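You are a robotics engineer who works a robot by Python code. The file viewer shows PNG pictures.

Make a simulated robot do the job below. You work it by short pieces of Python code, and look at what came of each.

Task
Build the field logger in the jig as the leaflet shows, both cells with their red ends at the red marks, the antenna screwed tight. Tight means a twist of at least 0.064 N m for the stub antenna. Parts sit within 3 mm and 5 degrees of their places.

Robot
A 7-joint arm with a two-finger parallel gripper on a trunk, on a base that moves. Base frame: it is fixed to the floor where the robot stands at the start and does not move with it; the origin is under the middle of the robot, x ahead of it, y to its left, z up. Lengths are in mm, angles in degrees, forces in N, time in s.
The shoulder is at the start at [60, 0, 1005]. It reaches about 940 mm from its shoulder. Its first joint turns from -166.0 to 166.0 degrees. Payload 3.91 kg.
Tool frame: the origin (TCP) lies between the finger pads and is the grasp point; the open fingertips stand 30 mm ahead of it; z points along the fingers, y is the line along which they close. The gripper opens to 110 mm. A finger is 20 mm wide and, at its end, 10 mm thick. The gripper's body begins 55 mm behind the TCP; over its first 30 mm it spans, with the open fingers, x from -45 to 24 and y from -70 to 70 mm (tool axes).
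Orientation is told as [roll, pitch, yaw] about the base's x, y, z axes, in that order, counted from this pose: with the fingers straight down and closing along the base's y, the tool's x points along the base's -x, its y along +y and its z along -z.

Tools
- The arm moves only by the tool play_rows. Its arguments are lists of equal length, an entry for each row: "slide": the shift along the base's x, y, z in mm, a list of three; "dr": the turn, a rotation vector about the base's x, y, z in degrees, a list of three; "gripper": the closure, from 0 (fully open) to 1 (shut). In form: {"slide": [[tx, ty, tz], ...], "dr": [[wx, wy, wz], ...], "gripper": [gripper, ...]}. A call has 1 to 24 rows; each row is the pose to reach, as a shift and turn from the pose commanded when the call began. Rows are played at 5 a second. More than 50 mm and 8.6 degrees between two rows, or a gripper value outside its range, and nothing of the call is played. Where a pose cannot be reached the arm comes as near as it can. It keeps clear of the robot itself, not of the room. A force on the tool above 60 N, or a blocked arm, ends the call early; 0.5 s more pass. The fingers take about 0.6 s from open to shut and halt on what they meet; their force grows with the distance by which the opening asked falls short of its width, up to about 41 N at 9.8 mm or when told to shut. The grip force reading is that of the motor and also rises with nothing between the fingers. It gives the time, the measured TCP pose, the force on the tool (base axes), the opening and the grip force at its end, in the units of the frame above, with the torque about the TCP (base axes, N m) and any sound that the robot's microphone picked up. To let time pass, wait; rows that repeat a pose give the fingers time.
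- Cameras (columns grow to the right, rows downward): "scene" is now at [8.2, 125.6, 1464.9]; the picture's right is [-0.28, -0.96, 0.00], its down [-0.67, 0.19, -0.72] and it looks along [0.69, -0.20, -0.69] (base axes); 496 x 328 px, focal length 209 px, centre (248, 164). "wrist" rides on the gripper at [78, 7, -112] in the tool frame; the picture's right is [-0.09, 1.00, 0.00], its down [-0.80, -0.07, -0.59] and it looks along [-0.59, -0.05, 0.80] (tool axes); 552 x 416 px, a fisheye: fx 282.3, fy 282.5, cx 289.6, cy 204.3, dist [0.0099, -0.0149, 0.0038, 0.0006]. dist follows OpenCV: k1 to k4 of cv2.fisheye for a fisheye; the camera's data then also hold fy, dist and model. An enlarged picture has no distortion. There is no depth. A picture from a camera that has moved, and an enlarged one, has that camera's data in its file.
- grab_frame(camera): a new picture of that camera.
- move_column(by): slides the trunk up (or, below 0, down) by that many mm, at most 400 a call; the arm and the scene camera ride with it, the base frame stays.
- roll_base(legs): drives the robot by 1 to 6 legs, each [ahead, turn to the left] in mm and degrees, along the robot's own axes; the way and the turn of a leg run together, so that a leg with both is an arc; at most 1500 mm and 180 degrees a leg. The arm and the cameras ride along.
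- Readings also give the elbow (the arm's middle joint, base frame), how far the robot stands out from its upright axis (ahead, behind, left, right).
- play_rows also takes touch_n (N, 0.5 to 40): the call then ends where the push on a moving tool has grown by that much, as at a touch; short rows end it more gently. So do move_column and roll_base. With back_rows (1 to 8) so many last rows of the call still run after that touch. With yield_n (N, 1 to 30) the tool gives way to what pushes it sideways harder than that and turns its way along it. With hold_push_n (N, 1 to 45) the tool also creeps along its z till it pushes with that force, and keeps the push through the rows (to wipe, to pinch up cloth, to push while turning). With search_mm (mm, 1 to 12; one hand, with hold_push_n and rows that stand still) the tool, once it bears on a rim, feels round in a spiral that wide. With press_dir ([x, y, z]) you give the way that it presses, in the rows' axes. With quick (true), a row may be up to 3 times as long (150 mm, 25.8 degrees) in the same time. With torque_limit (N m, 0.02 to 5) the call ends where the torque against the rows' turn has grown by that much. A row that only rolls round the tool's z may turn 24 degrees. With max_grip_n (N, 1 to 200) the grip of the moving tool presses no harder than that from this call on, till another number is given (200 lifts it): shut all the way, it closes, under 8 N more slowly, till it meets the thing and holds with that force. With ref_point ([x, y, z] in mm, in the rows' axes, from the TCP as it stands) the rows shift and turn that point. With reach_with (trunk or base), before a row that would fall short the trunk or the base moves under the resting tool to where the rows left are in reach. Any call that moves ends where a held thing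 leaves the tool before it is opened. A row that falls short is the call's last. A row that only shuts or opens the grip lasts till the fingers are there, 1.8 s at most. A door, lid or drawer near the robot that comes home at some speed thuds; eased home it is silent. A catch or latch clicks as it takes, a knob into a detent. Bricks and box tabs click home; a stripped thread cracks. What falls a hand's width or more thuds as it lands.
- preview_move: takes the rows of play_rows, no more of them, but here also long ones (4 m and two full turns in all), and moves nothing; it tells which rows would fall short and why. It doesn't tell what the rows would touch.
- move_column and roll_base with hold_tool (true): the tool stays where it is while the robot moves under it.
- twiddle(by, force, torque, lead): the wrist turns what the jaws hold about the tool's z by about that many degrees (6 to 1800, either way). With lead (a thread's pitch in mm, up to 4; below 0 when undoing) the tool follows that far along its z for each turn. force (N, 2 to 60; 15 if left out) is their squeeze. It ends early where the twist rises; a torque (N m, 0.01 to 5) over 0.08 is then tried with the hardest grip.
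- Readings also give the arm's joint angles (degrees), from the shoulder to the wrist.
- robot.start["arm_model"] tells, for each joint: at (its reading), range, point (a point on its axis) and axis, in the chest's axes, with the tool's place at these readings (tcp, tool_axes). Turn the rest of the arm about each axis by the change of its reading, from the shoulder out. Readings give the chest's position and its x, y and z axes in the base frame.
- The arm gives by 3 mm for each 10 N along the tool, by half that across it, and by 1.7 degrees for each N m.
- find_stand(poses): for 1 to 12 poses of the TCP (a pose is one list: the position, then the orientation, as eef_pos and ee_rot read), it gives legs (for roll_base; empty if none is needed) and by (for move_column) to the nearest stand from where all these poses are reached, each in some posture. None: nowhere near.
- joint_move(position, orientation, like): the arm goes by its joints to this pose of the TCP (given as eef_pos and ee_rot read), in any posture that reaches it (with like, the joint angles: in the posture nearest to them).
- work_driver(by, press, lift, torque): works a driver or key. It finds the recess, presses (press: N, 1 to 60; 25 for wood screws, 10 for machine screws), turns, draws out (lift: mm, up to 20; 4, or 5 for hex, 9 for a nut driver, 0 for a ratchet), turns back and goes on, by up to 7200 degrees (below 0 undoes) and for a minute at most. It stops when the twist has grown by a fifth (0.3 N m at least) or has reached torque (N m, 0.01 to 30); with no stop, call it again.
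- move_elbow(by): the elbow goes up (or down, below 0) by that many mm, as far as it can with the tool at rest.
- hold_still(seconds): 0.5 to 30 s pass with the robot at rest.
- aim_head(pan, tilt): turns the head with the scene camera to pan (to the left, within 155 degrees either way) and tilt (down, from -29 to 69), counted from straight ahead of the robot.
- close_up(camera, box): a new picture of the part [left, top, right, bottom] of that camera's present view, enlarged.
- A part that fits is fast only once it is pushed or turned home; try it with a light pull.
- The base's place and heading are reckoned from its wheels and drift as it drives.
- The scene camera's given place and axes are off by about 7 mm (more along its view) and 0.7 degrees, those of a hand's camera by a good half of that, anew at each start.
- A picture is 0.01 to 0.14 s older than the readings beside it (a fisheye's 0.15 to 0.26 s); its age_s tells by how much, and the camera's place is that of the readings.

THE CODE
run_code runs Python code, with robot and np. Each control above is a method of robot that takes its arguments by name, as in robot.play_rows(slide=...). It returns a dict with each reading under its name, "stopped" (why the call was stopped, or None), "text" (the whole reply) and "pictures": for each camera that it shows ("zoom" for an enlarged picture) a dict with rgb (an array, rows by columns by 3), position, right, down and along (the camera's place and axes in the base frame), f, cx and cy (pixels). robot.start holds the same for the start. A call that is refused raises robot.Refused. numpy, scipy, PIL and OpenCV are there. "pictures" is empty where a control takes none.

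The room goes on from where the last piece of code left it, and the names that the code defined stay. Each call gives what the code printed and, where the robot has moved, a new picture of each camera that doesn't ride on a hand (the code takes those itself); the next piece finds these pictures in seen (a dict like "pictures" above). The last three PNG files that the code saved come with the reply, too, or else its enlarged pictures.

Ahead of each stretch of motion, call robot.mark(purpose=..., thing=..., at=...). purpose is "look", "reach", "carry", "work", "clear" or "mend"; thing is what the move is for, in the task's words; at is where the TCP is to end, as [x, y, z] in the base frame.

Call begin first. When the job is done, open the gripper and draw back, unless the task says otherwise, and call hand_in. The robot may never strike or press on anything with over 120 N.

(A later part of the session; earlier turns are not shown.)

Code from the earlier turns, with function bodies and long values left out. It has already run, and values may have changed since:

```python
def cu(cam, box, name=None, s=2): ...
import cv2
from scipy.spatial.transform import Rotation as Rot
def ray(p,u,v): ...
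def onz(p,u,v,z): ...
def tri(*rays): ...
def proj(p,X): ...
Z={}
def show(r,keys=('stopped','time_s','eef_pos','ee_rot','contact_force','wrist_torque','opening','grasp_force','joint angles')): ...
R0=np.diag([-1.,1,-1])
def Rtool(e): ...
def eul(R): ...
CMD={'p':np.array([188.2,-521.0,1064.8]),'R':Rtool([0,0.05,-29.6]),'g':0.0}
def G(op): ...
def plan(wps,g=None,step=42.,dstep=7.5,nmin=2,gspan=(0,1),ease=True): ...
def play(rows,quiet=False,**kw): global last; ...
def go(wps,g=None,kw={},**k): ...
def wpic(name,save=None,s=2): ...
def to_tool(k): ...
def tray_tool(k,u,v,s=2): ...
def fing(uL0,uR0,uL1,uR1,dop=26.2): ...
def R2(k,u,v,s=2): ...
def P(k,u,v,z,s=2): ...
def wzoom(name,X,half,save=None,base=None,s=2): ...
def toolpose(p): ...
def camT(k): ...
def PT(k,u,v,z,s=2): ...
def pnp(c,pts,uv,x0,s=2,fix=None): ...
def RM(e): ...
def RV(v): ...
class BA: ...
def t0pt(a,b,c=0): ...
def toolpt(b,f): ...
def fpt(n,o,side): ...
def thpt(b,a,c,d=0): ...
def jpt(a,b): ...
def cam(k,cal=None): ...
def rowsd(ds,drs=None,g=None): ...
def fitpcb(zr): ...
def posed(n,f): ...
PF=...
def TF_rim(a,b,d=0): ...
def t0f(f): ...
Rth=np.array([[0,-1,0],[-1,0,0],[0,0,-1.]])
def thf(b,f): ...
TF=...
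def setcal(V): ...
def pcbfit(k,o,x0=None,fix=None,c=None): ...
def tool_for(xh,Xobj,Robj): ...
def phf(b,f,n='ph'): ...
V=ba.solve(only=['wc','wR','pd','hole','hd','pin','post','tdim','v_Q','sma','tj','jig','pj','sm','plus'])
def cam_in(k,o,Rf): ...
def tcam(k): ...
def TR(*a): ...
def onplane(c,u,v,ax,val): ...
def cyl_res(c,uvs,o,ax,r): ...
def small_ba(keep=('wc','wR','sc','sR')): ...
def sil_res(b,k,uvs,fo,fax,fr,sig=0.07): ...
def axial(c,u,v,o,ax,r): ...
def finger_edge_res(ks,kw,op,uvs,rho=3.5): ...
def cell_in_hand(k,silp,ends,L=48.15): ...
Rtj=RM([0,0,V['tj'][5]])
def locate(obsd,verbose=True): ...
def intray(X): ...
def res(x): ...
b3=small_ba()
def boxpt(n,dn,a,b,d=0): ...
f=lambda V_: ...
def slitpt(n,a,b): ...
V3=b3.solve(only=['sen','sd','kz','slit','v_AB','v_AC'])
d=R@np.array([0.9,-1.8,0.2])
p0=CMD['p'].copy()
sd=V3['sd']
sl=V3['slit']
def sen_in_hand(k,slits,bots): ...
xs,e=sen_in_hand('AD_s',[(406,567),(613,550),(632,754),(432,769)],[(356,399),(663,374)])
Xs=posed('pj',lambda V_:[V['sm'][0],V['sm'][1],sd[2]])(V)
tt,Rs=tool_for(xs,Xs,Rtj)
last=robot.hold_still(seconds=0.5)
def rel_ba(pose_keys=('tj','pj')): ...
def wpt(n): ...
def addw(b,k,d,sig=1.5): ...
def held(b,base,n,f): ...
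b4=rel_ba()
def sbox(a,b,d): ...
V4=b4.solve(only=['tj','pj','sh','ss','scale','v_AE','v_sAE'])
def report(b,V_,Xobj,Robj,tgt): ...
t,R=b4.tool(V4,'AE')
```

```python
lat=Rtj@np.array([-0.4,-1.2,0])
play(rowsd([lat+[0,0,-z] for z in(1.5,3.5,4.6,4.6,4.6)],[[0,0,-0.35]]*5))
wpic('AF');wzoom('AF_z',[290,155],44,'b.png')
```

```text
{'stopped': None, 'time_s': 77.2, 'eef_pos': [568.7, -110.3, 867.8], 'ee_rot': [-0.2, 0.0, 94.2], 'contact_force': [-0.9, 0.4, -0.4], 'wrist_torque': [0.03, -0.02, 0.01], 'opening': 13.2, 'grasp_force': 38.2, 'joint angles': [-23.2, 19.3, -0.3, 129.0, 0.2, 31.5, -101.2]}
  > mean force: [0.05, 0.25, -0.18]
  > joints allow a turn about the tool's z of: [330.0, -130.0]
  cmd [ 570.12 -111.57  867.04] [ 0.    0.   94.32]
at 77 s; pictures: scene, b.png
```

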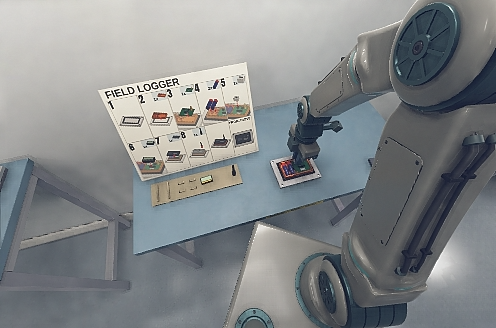

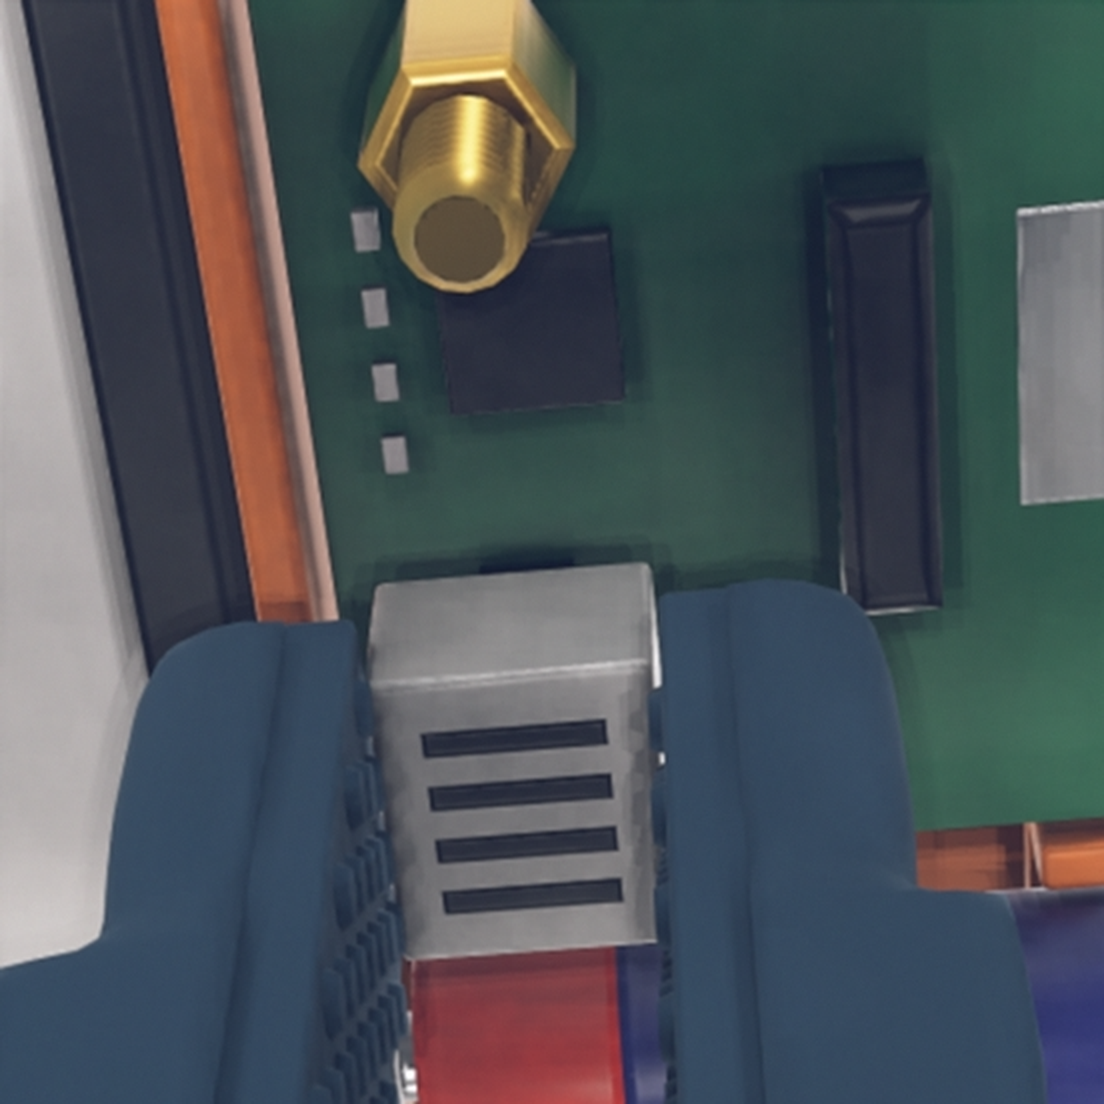

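```python
addw(b4,'AF_z',{'sma':(459,239),'w0':(365,230),'w1':(375,308),'w2':(385,382),'w3':(395,454),'chip_nl':(624,401),'chip_fl':(452,412),'chip_nr':(610,231),'hd_nlt':(942,607),'hd_frb':(822,167),'hd_nrb':(923,158),'lab_fr':(1018,210),'lab_fl':(1022,505)},2.2)
b4.P['v_AF'][2][:3]=[1,1,0.35]
V4=b4.solve(only=['pj','sh','v_AE','v_AF'])
t,R=b4.tool(V4,'AF')
d4=report(b4,V4,held(b4,'AF','sh',sbox(0,0,1))(V4),R@RM(V4['sh'][3:])@Rth,np.array([V['sm'][0],V['sm'][1],0]))
```

```text
cost 21.4 n 116
pj [ 555.51 -125.31  823.43    0.04   -0.01    4.15] +- [0.2  0.19 0.19 0.09 0.09 0.09]
v_AE [-0.54  0.36  0.02  0.01  0.01 -0.  ] +- [0.24 0.26 0.23 0.05 0.05 0.06]
sh [ 0.26  0.12 25.77 -0.09 -0.06  0.18] +- [0.26 0.16 0.32 0.32 0.33 0.3 ]
v_AF [ 0.19  0.19 -0.27 -0.01 -0.    0.01] +- [0.25 0.29 0.28 0.05 0.05 0.07]
  big sAE rim_fl [182. 245.] [-1.05 -5.32]
offset in board frame [0.29 0.14 8.68] rel rot [-0.06 -0.02 -0.14]
at 77 s; pictures: none, as the robot has not moved
```

```python
robot.mark(purpose='work',thing='sensor module',at=[570,-111,859])
lat=Rtj@np.array([-0.25,-0.1,0])
zs=[1.3,2.6,3.9,5.2,6.5,7.8,9.1,10.4,11.7,13,14.3]
z0=last['eef_pos'][2]
r=play(rowsd([lat+[0,0,-z] for z in zs]),touch_n=13)
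print('went',z0-r['eef_pos'][2])
wpic('AG');wzoom('AG_z',[290,155],44,'b.png')
Z['sAG']=cu('scene',[276,152,312,182],'c.png')
```

```text
(CMD reset to the reading)
{'stopped': "stopped in row 11: the force on the tool changed by as much as was asked; the commanded pose now lies on the row's line, as far along as the tool got", 'time_s': 80.0, 'eef_pos': [568.8, -112.0, 861.1], 'ee_rot': [-0.2, 0.0, 94.2], 'contact_force': [0.5, 0.0, 0.5], 'wrist_torque': [0.01, -0.02, 0.02], 'opening': 13.2, 'grasp_force': 38.0, 'joint angles': [-23.0, 20.4, -0.1, 129.2, 0.1, 30.1, -101.1]}
  > joints allow a turn about the tool's z of: [330.0, -130.0]
  > heard: snap
  > stopped in row 11: the force on the tool changed by as much as was asked; the commanded pose now lies on the row's line, as far along as the tool got
  cmd [ 568.8 -112.   861.1] [ 0.    0.   94.32]
went 6.699999999999932
at 80 s; pictures: scene, b.png, c.png
```

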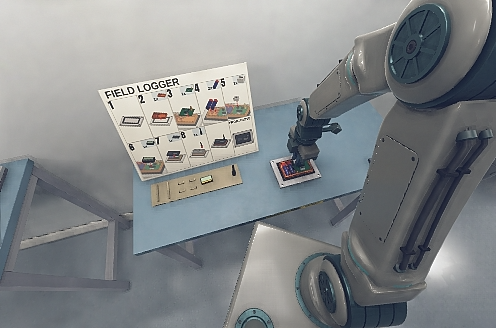

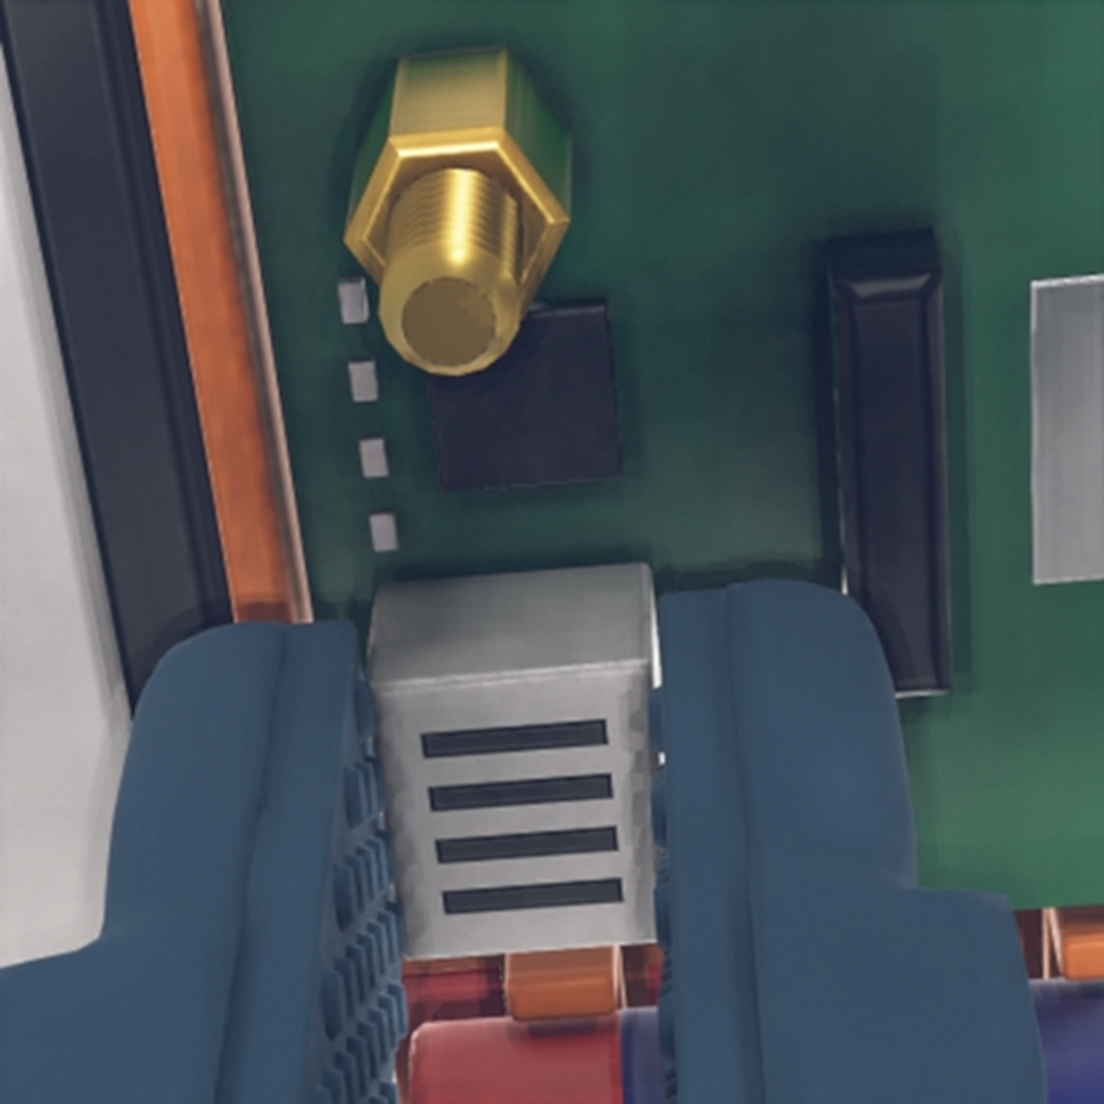

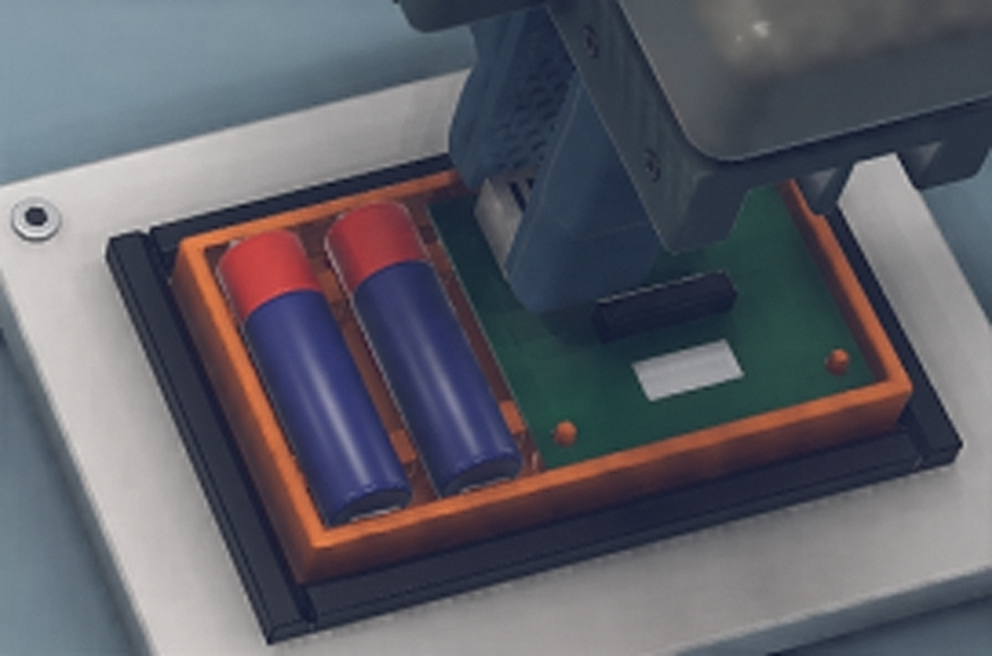

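```python
oG={'sma':(449,323),'w0':(353,300),'w1':(363,381),'w2':(374,457),'w3':(384,532),'chip_nl':(622,475),'chip_fl':(444,489),'chip_nr':(608,299),'hd_nlt':(951,691),'hd_frb':(828,239),'hd_nrb':(932,228),'lab_fr':(1031,283),'lab_fl':(1035,584)}
b5=rel_ba()
addw(b5,'AG_z',oG,2.2)
addw(b5,'sAG',{'scr_fl':(36,216),'rim_nl':(313,546),'rim_nr':(912,387),'c_fl':(427,205),'lab_fl':(632,362),'lab_fr':(725,339),'lab_nr':(744,376),'lab_nl':(651,400)},2)
b5.P['pj'][2][2:5]=[2,1,1];b5.extra=[]
b5.par('sh',V4['sh'],0.05);b5.par('ss',[1.0],0.002)
for q,uv in(((1,1,0),(488,178)),((1,1,1),(474,213)),((-1,1,1),(507,279))): b5.add('sAG',held(b5,'AG','sh',sbox(*q)),uv,2.5,'sb')
V5=b5.solve(only=['tj','pj','v_AG'])
t,R=b5.tool(V5,'AG')
d5=report(b5,V5,held(b5,'AG','sh',sbox(0,0,1))(V5),R@RM(V5['sh'][3:])@Rth,np.array([V['sm'][0],V['sm'][1],0]))
print(pcbfit('AG_z',oG,x0=[13,15,37,0,0,0],fix=[3,4])[0], pcbfit('AF_z',{'sma':(459,239),'w0':(365,230),'w1':(375,308),'w2':(385,382),'w3':(395,454),'chip_nl':(624,401),'chip_fl':(452,412),'chip_nr':(610,231),'hd_nlt':(942,607),'hd_frb':(822,167),'hd_nrb':(923,158),'lab_fr':(1018,210),'lab_fl':(1022,505)},x0=[13,15,45,0,0,0],fix=[3,4])[0])
```

```text
cost 8.9 n 48
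tj [ 554.71 -106.82  826.45   -0.02   -0.      4.38] +- [0.33 0.32 0.29 0.03 0.03 0.2 ]
pj [ 555.56 -125.53  824.14    0.      0.05    4.18] +- [0.32 0.31 0.41 0.22 0.22 0.14]
v_AG [-0.01  0.71 -0.15  0.    0.    0.02] +- [0.32 0.32 0.29 0.05 0.05 0.08]
offset in board frame [-0.03 -0.13  0.29] rel rot [-0.13 -0.16 -0.08]
[13.28 15.12 36.47  0.    0.    0.21] [13.61 15.34 44.6   0.    0.    0.1 ]
at 80 s; pictures: none, as the robot has not moved
```

```python
robot.mark(purpose='clear',thing='sensor module',at=[569,-112,880])
play(rowsd([[0,0,-0.8],[0,0,-0.8],[0,0,-0.8],[0,0,-0.8],[0,0,6],[0,0,20]],g=[G(4),G(4),G(17.5),G(17.5),G(17.5),G(17.5)]),quiet=True)
robot.mark(purpose='reach',thing='display',at=[574,200,842])
go([([566,-80,912],[0,0,84]),([566,90,930],[0,0,36]),([572,190,905],[0,0,12]),([573.7,200.4,866],[0,0,8.1])],g=G(52),gspan=(0.1,0.7))
last=robot.hold_still(seconds=0.5)
wpic('AH','a.png');wzoom('AH_l',[573.7,200.4,816],56,'b.png')
Z['sAH']=cu('scene',[196,160,244,192]);Z['sAH_j']=cu('scene',[276,152,318,186],'c.png');Z['sAH_j']['base']='sAH'
```

```text
{'stopped': None, 'time_s': 85.0, 'eef_pos': [575.3, 199.2, 866.0], 'ee_rot': [-0.2, 0.1, 8.2], 'contact_force': [-0.2, 0.6, 0.0], 'wrist_torque': [-0.01, 0.01, -0.01], 'opening': 51.9, 'grasp_force': 0.0, 'joint angles': [-68.2, 29.0, -4.4, 112.3, 3.1, 38.9, 24.1]}
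  > joints allow a turn about the tool's z of: [190.0, -250.0]
  cmd [573.7 200.4 866. ] [0.  0.  8.1]
at 85 s; pictures: scene, a.png, b.png, c.png
```

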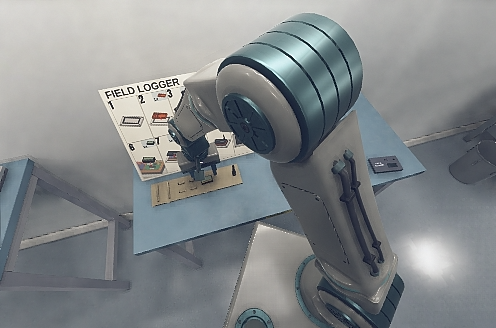

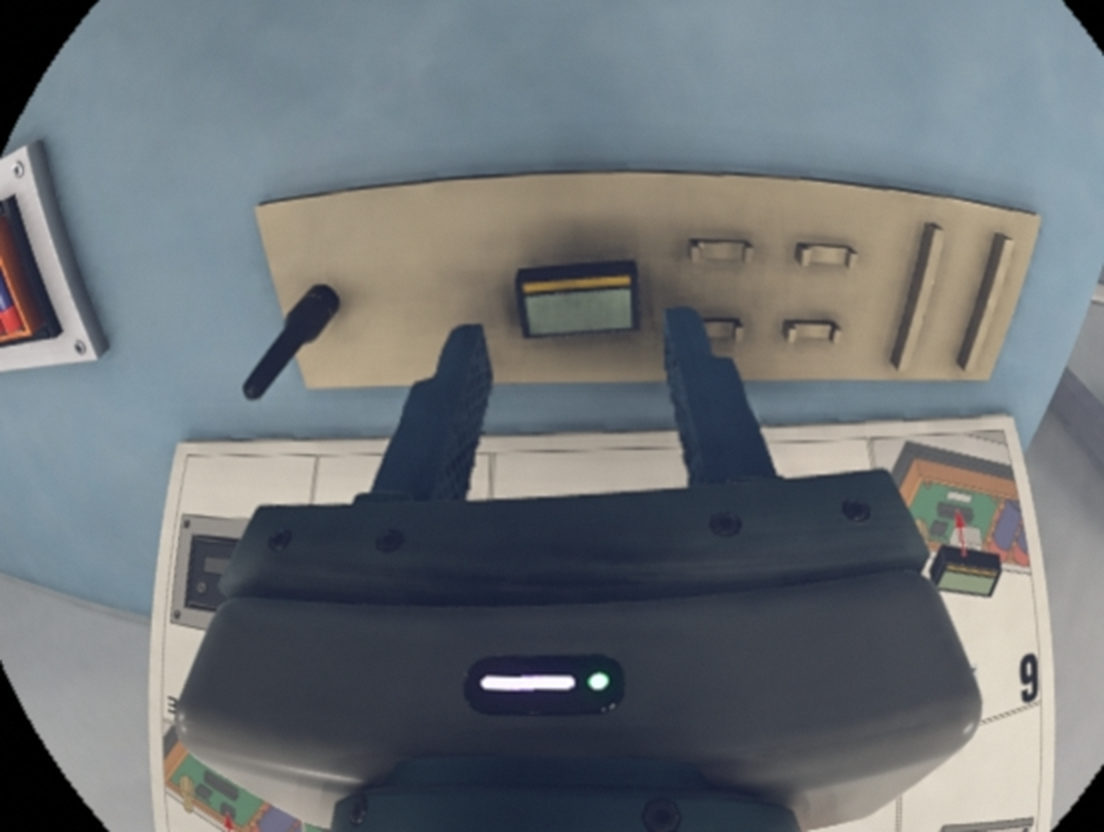

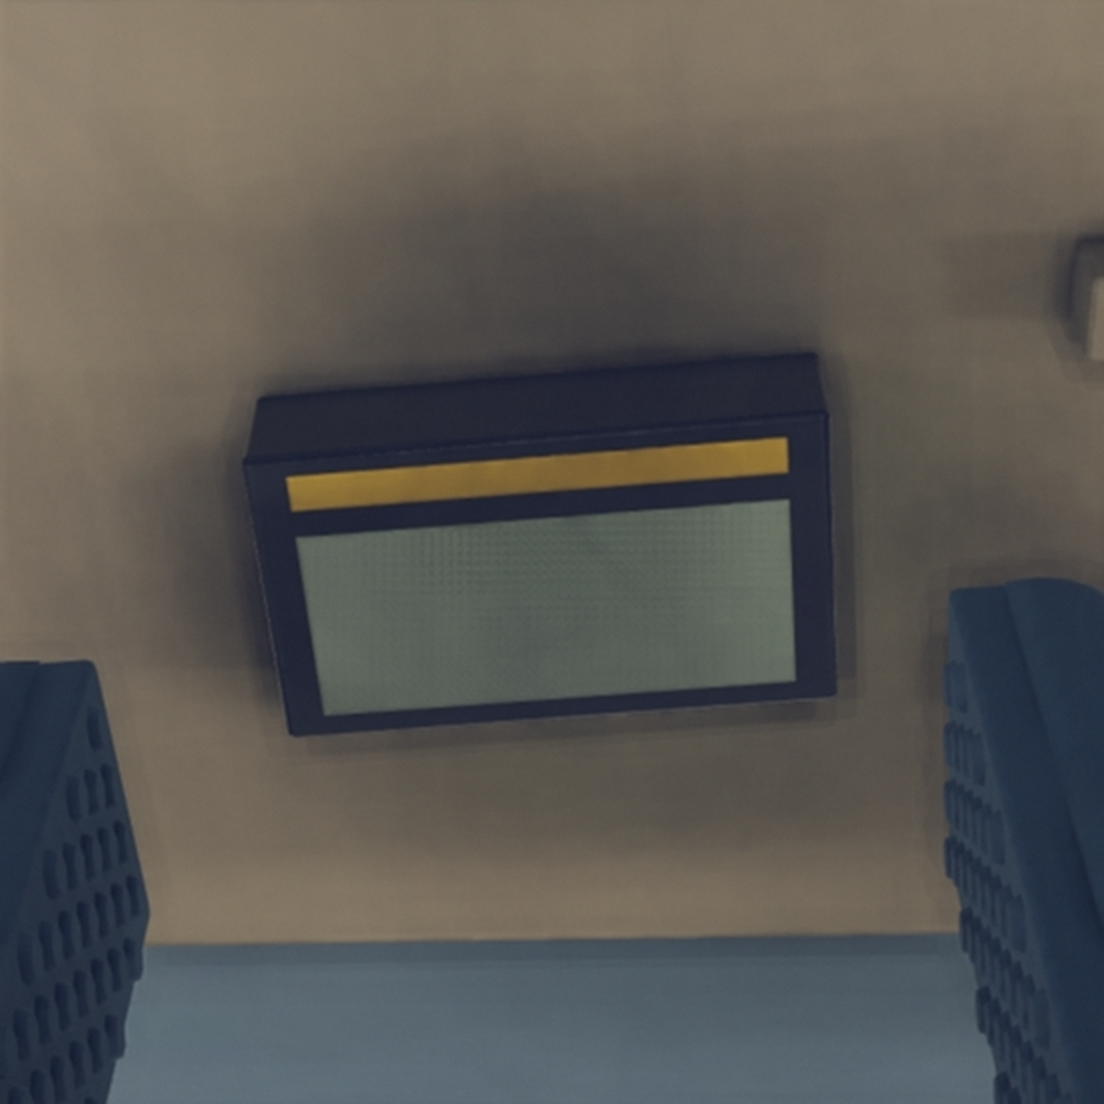

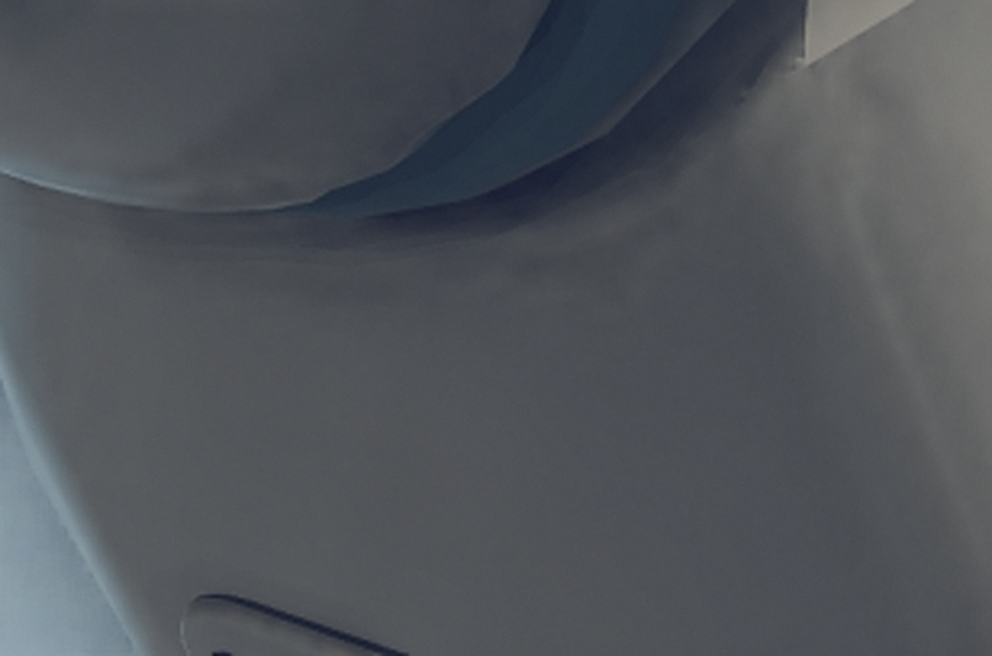

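```python
for (a,b,d),uv in {(1,1,0):(837,694),(1,-1,0):(291,738),(-1,-1,0):(243,461),(-1,1,0):(829,411),(-1,-1,1):(258,398),(-1,1,1):(817,352)}.items(): b3.add('AH_l',boxpt('lcd','ld',a,b,d),uv,2)
b3.par('scr',[9,-5,17,-7,-9.5])
LF={'s_fl':(0,1),'s_fr':(0,-1),'s_nl':(1,1),'s_nr':(1,-1),'y_fl':(3,1),'y_fr':(3,-1),'y_nl':(4,1),'y_nr':(4,-1)}
def lf(n): return lambda V_:np.array([V_['scr'][LF[n][0]],LF[n][1]*V_['scr'][2],0.15])
def lw(n): return lambda V_:V_['lcd'][:3]+RM([0,0,V_['lcd'][3]])@lf(n)(V_)
for k,d,sg_ in (('AH_l',{'s_fl':(795,681),'s_fr':(324,716),'s_nl':(789,499),'s_nr':(297,538),'y_fl':(788,473),'y_fr':(291,512),'y_nl':(787,437),'y_nr':(286,478)},1.2),
  ('R_c',{'s_fl':(382,237),'s_nl':(564,210),'y_fl':(591,206),'y_nl':(625,201)},1.2),('S_c',{'s_fl':(376,204),'s_nl':(558,177),'y_fl':(586,173),'y_nl':(619,168)},1.2),
  ('T_c',{'s_fl':(388,117),'s_nl':(546,94),'y_fl':(569,90),'y_nl':(597,86)},1.2),
  ('sG_mod',{'s_fl':(102,377),'s_fr':(303,314),'s_nr':(325,386),'s_nl':(121,449),'y_nl':(127,472),'y_nr':(331,407)},1.5)):
    for n,uv in d.items(): b3.add(k,lw(n),uv,sg_,n)
wzoom('AH_a',[578.8,105.7,836],62,'b.png')
V3=b3.solve(only=['lcd','ld','kz','scr','v_AH','v_R','v_S','v_T','v_X'])
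t,R=b3.tool(V3,'AH');st=R.T@(V3['lcd'][:3]-t);print(st,eul(R),t)
```

```text
cost 26.0 n 156
lcd [573.51 200.51 817.25   7.99] +- [0.27 0.27 0.55 0.1 ]
ld [21.62 39.66 10.57] +- [0.13 0.14 0.26]
kz [806.68] +- [0.54]
v_R [-0.26 -0.18 -0.07 -0.   -0.    0.02] +- [0.23 0.23 0.29 0.05 0.05 0.08]
v_S [ 0.1   0.04  0.12 -0.   -0.    0.01] +- [0.22 0.23 0.29 0.05 0.05 0.08]
v_T [-0.31  0.18 -0.04  0.    0.    0.01] +- [0.23 0.23 0.29 0.05 0.05 0.08]
v_X [ 0.44  0.15  0.05 -0.   -0.    0.02] +- [0.24 0.24 0.29 0.05 0.05 0.08]
v_AH [ 0.46  0.07 -0.05  0.01 -0.   -0.02] +- [0.32 0.29 0.27 0.05 0.05 0.07]
scr [ 9.18 -4.84 17.06 -6.85 -9.38] +- [0.08 0.07 0.06 0.07 0.07]
[ 2.79  1.23 49.09] [-0.25  0.11  8.22] [576.51 199.91 866.34]
at 85 s; pictures: b.png
```

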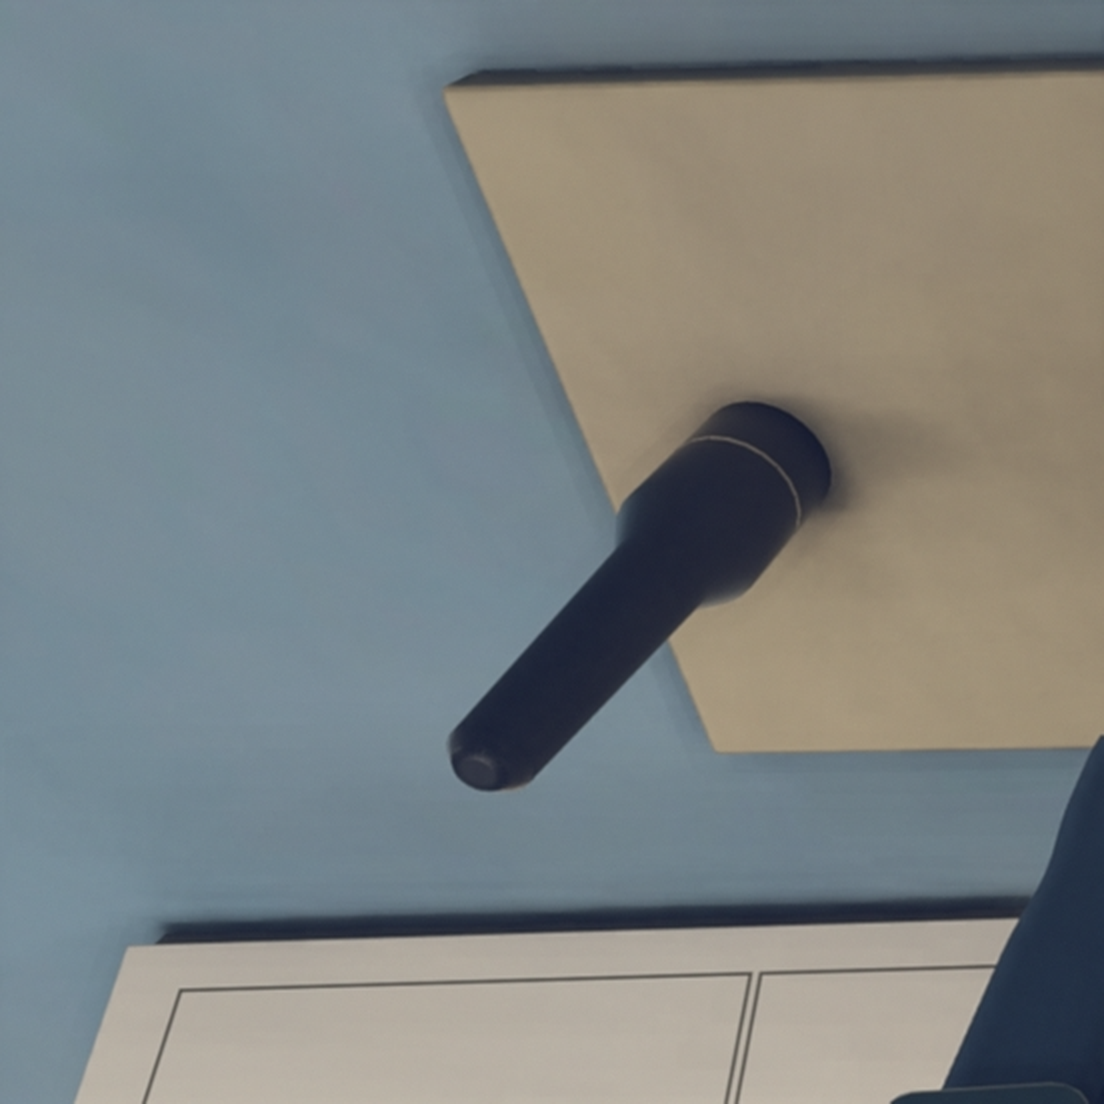

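```python
d=R@np.array([2.2,1.0,24.4])
fs=(0.2,0.55,0.85,1,1)
play(rowsd([np.r_[d[:2]*min(1,f*2),d[2]*f] for f in fs],[[0,0,-0.2]]*5,g=[G(47)]*5))
wpic('AI');wzoom('AI_l',[290,168],56,'b.png')
```

```text
{'stopped': None, 'time_s': 86.5, 'eef_pos': [573.1, 201.8, 839.6], 'ee_rot': [-0.2, 0.1, 8.2], 'contact_force': [0.4, -0.5, 0.1], 'wrist_torque': [0.04, -0.02, -0.04], 'opening': 47.5, 'grasp_force': 0.0, 'joint angles': [-68.3, 31.6, -4.0, 113.0, 3.3, 35.5, 24.3]}
  > joints allow a turn about the tool's z of: [190.0, -250.0]
  cmd [571.35 200.96 841.6 ] [0.  0.  7.9]
at 87 s; pictures: scene, b.png
```

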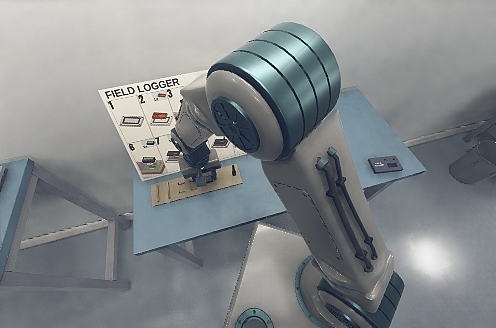

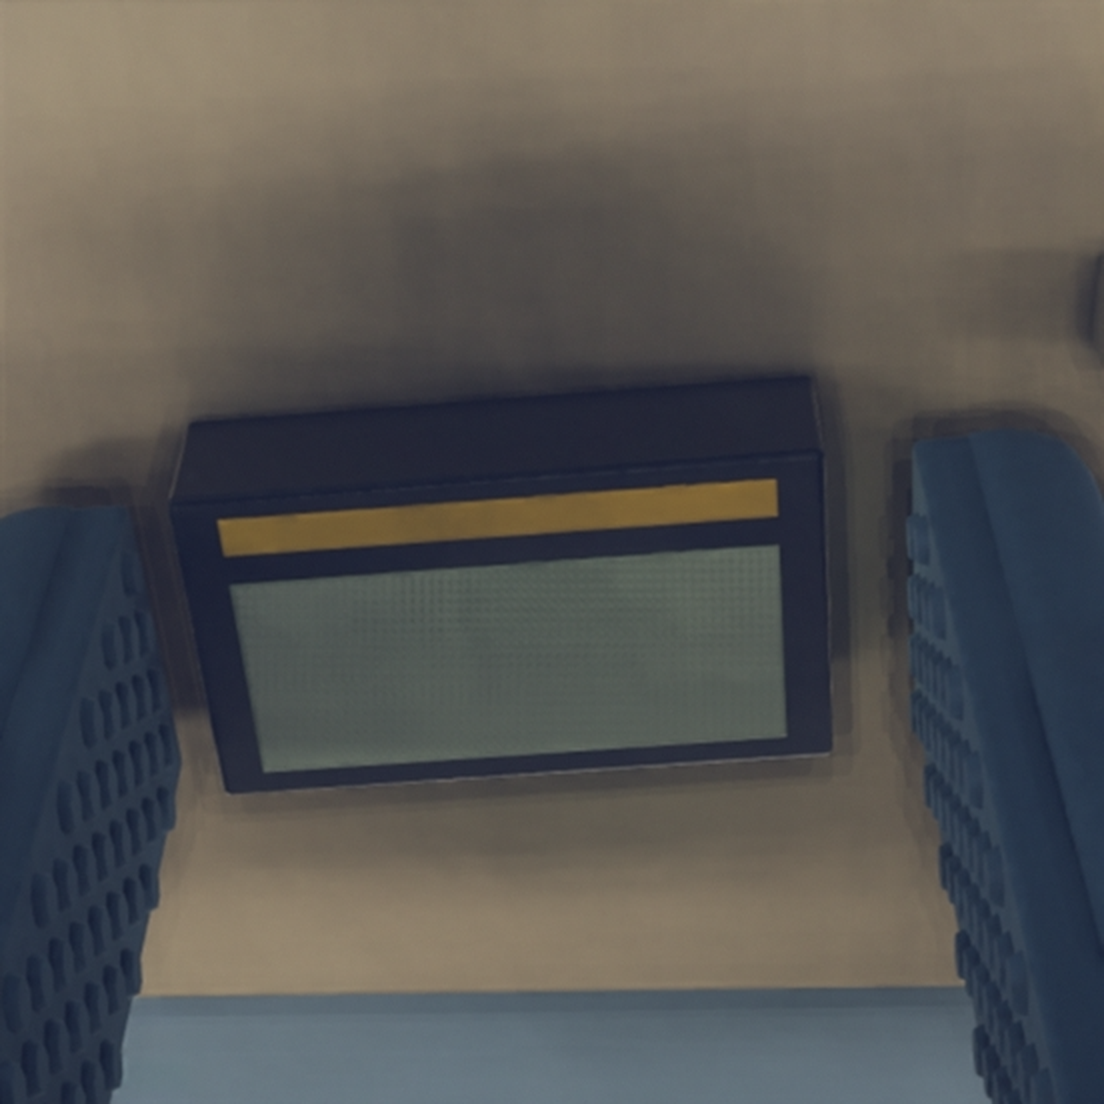

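```python
ld=V3['ld']
def lcd_in_hand(k,d,fix=[3,4]):
    # display frame at yaw 0 grip: x far = -tool x, y left = tool y, z up = -tool z
    pts=[R0@lf(n)(V3) for n in d]
    return pnp(camT(k),pts,list(d.values()),[0,0,25,0,0,0],fix=fix)
xl,e=lcd_in_hand('AI_l',{'s_fl':(786,737),'s_fr':(264,773),'s_nl':(779,544),'s_nr':(230,585),'y_fl':(778,516),'y_fr':(224,557),'y_nl':(776,478),'y_nr':(217,520)});print(xl,e)
print(toolpose(Z['AI'])[0])
```

```text
[ 0.47 -1.24 26.51  0.    0.    0.4 ] [ 0.8 -1.2 -0.4 -1.  -0.   0.8 -0.8  0.2 -0.2 -0.2 -0.  -0.1  0.3  0.7
  0.3  0.7]
[572.76 201.95 840.42]
at 87 s; pictures: none, as the robot has not moved
```

```python
wpic('AJ');wzoom('AJ_l',[290,168],56,'b.png');print(Z['AJ']['position'],Z['AI']['position'],Z['AJ']['age_s'])
```

```text
[495.1 199.2 951.4] [495.1 199.2 951.4] 0.175
at 87 s; pictures: b.png
```

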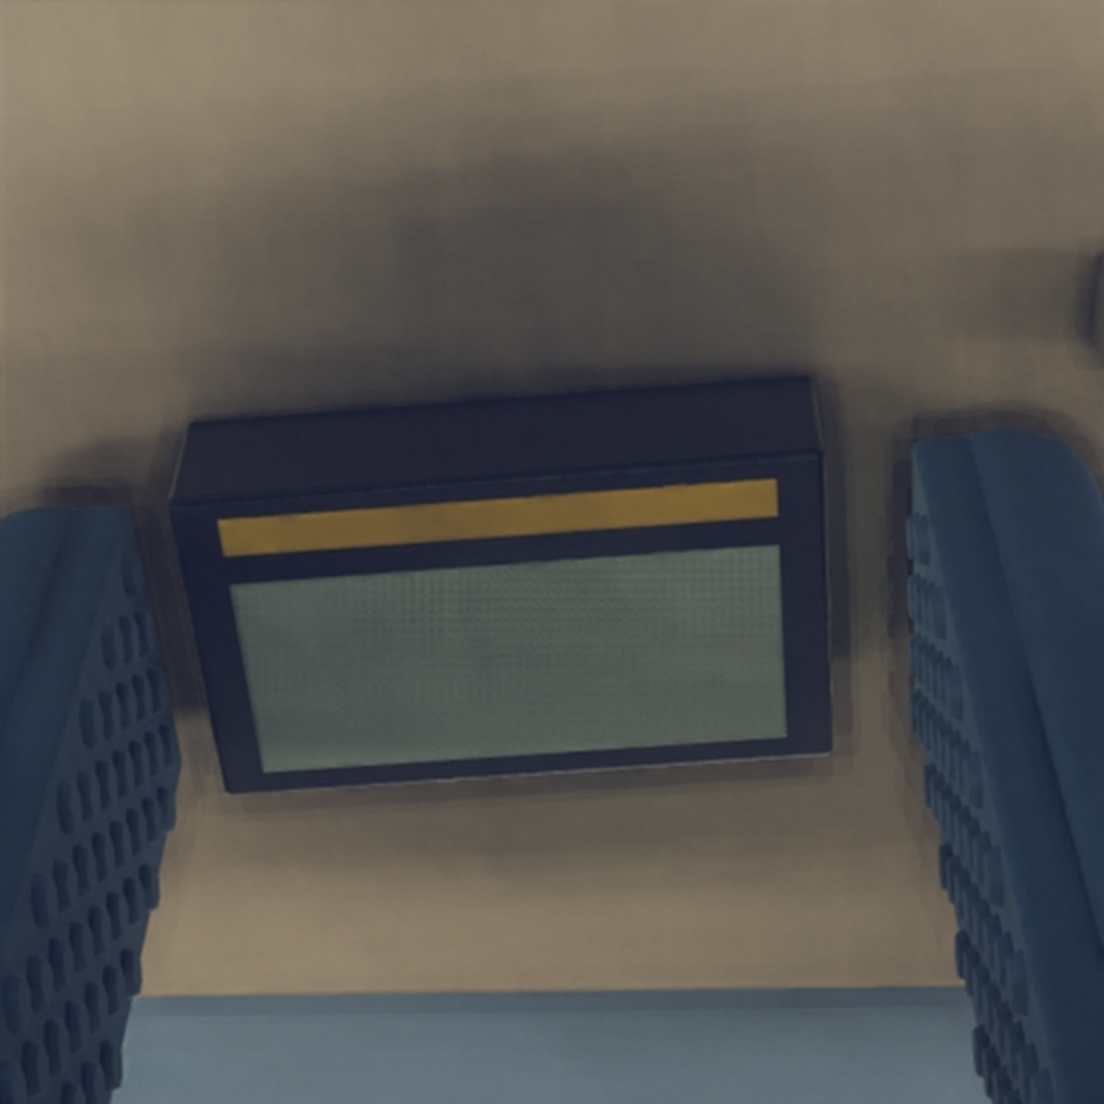

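```python
d=R@np.array([0.2,-0.9,-0.4])
play(rowsd([d]*6,g=[G(47),G(47),G(47),G(41),G(30),G(30)]))
robot.mark(purpose='carry',thing='display',at=[551.5,-125.7,859])
p0=CMD['p'].copy()
Xl=V5['pj'][:3]*[1,1,0]+[0,0,823.35]+Rtj@np.array([-4.0,0,ld[2]])
Rl=Rtool([0,0,4.5]);tt=Xl-Rl@np.array([0,0,24.8]);print(tt)
go([(p0+[0,0,12],None),(p0+[-3,-5,55],None),([560,110,925],[0,0,6.5]),([553,-90,905],Rl),(tt+[0,2,28],Rl),(tt+[0,0,12],Rl)])
last=robot.hold_still(seconds=0.5);show(last)
wpic('AK');wzoom('AK_all',[300,160],110,'a.png');wzoom('AK_z',[290,160],60,'b.png')
Z['sAK']=cu('scene',[276,152,312,182],'c.png')
```

```text
{'stopped': None, 'time_s': 88.3, 'eef_pos': [572.0, 201.5, 839.8], 'ee_rot': [-0.2, 0.0, 7.8], 'contact_force': [-0.2, -0.2, -0.1], 'wrist_torque': [0.0, 0.02, -0.01], 'opening': 38.8, 'grasp_force': 35.2, 'joint angles': [-68.3, 31.5, -4.0, 113.3, 3.3, 35.4, 24.5]}
  > mean force: [-0.14, -0.17, -0.03]
  > joints allow a turn about the tool's z of: [190.0, -250.0]
  cmd [571.28 200.05 842.  ] [0.  0.  7.9]
[ 551.57 -125.84  858.72]
{'stopped': None, 'time_s': 91.1, 'eef_pos': [552.1, -127.3, 868.9], 'ee_rot': [-0.1, -0.1, 4.5], 'contact_force': [0.0, -0.4, -0.4], 'wrist_torque': [0.02, 0.0, 0.0], 'opening': 38.8, 'grasp_force': 35.2, 'joint angles': [-33.9, 18.3, -15.4, 131.5, 9.2, 30.9, -22.9]}
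  > joints allow a turn about the tool's z of: [250.0, -220.0]
  cmd [ 551.57 -125.84  870.72] [0.  0.  4.5]
{'stopped': None, 'time_s': 91.6, 'eef_pos': [551.8, -127.0, 869.2], 'ee_rot': [-0.1, -0.2, 4.5], 'contact_force': [-0.6, 0.0, -0.4], 'wrist_torque': [-0.03, -0.02, 0.01], 'opening': 38.8, 'grasp_force': 36.0, 'joint angles': [-33.9, 18.3, -15.4, 131.5, 9.2, 30.9, -22.9]}
  > mean force: [0.32, 0.03, 0.1]
at 92 s; pictures: scene, a.png, b.png, c.png
```

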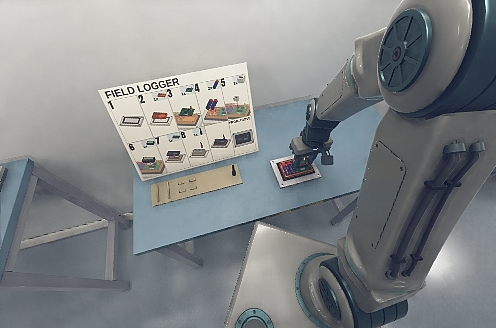

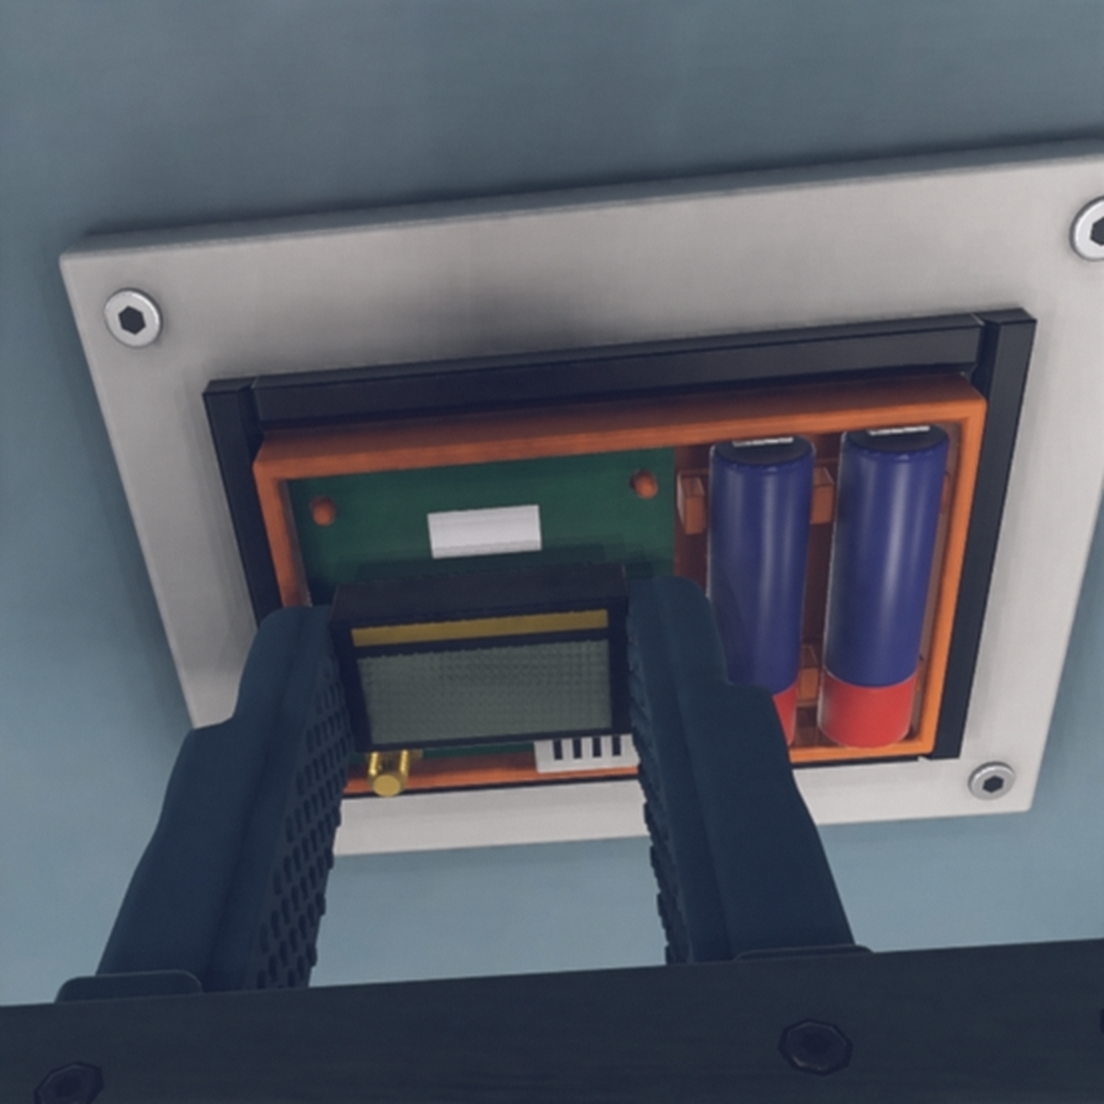

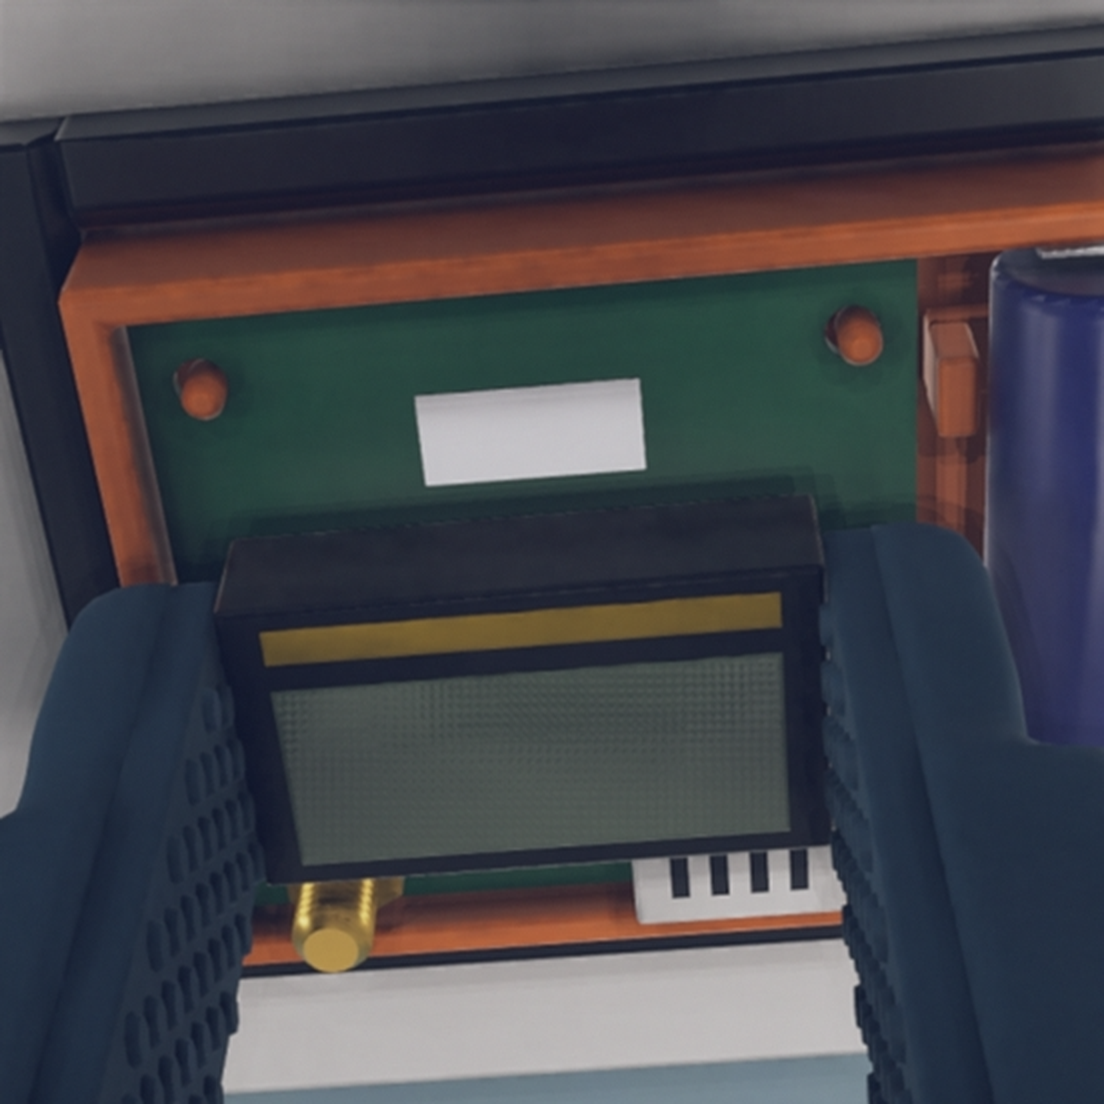

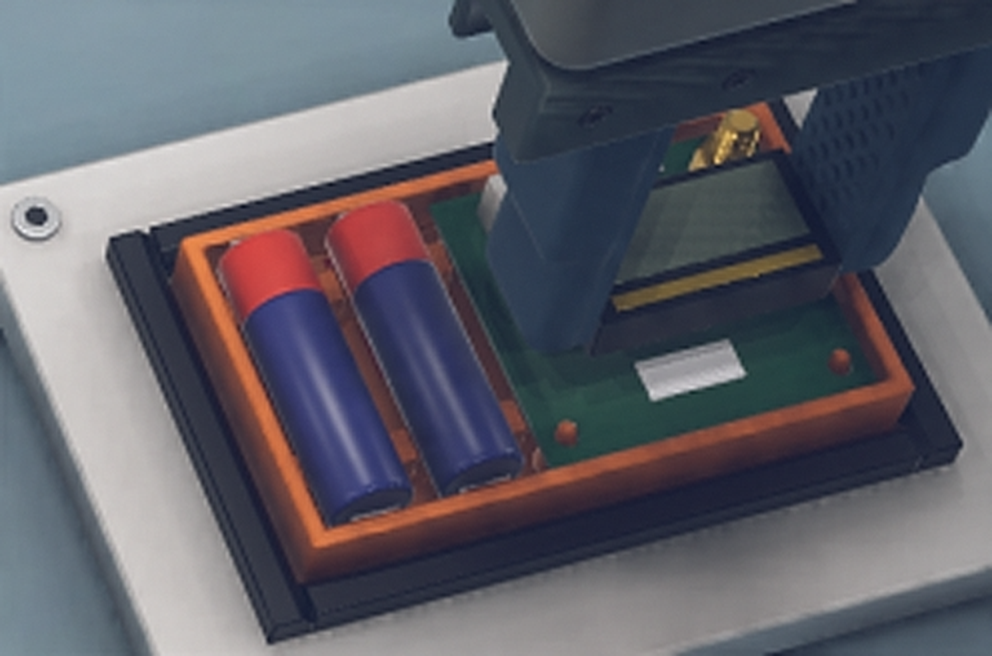

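```python
Hl=cv2.getPerspectiveTransform(np.float32([(183,215),(704,159),(861,431),(318,491)]),np.float32([(28.8,49.65),(28.8,-49.65),(-28.8,-49.65),(-28.8,49.65)]))
print(cv2.perspectiveTransform(np.float32([[(525,320),(710,301),(751,379),(566,401),(666,231),(508,246)]]),Hl))
Hl=cv2.getPerspectiveTransform(np.float32([(903,750),(183,751),(151,422),(923,421)]),np.float32([(28.8,49.65),(28.8,-49.65),(-28.8,-49.65),(-28.8,49.65)]))
print(cv2.perspectiveTransform(np.float32([[(530,595),(272,596),(263,498),(529,498),(280,678),(500,679)]]),Hl))
b6=rel_ba()
addw(b6,'AK_all',{'scr_nr':(131,319),'scr_fl':(993,783),'rim_nr':(252,463),'rim_nl':(986,400),'rim_fl':(933,754)})
addw(b6,'AK_z',{'lab_nr':(415,396),'lab_nl':(639,378),'lab_fl':(646,469),'lab_fr':(427,487),'sma':(331,949),'pin1':(204,403),'pin2':(859,345)},2)
addw(b6,'sAK',{'scr_fl':(36,216),'rim_nl':(313,546),'rim_nr':(913,387),'c_fl':(430,204),'lab_fl':(635,362),'lab_fr':(728,339),'lab_nr':(747,376),'lab_nl':(654,400),'sma':(742,120)},2)
b6.par('lh',[0,0,24,0,0,0],[3,1,3,.4,.4,1]);b6.par('ss',[1.0],0.003)
def held0(b,base,n,f):
    def g(V_):
        t,R=b.tool(V_,base);return t+R@(V_[n][:3]+RM(V_[n][3:])@R0@np.array(f(V_),float))
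    return g
def lff(n): 
    q=lf(n)(V3);return lambda V_:q*V_['ss'][0]
def lbox(a,b,d): return lambda V_:np.array([a*ld[0]/2,b*ld[1]/2,-d*ld[2]])*V_['ss'][0]
for n,uv in {'s_fl':(790,831),'s_fr':(303,865),'s_nl':(782,653),'s_nr':(271,692),'y_fl':(781,626),'y_fr':(266,666),'y_nl':(779,592),'y_nr':(259,632)}.items(): b6.add('AK_z',held0(b6,'AK','lh',lff(n)),uv,1.5,n)
for q,uv in(((-1,-1,1),(230,541)),((-1,1,1),(812,493))): b6.add('AK_z',held0(b6,'AK','lh',lbox(*q)),uv,2.5,'b')
for n,uv in {'s_fr':(771,160),'s_nr':(811,235),'y_nr':(824,258),'y_nl':(618,311)}.items(): b6.add('sAK',held0(b6,'AK','lh',lff(n)),uv,2,n)
V6=b6.solve(only=['tj','pj','lh','ss','scale','v_AK'])
t,R=b6.tool(V6,'AK')
d6=report(b6,V6,held0(b6,'AK','lh',lbox(0,0,1))(V6),R@RM(V6['lh'][3:])@R0,np.array([V['hd'][0],0,0]))
```

```text
[[[ -0.01  -1.74]
  [ -0.24 -36.24]
  [-16.46 -35.7 ]
  [-16.78  -1.34]
  [ 14.82 -35.45]
  [ 15.25  -5.77]]]
[[[  0.57  -1.36]
  [  0.69 -35.77]
  [-16.17 -35.99]
  [-16.11  -1.23]
  [ 15.34 -35.52]
  [ 15.58  -5.67]]]
cost 14.5 n 70
tj [ 554.51 -106.8   826.43   -0.01   -0.01    4.45] +- [0.22 0.21 0.18 0.03 0.03 0.12]
pj [ 555.88 -125.75  823.38    0.02   -0.01    4.14] +- [0.23 0.21 0.2  0.1  0.1  0.21]
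scale [1.] +- [0.]
v_AK [ 0.67  0.36 -0.13  0.   -0.   -0.04] +- [0.29 0.25 0.25 0.05 0.05 0.07]
lh [-0.37  0.07 23.56 -0.25 -0.13  0.04] +- [0.31 0.16 0.42 0.3  0.31 0.18]
ss [1.] +- [0.]
offset in board frame [ 1.15 -0.6  11.56] rel rot [ 0.09 -0.23  0.38]
at 92 s; pictures: none, as the robot has not moved
```

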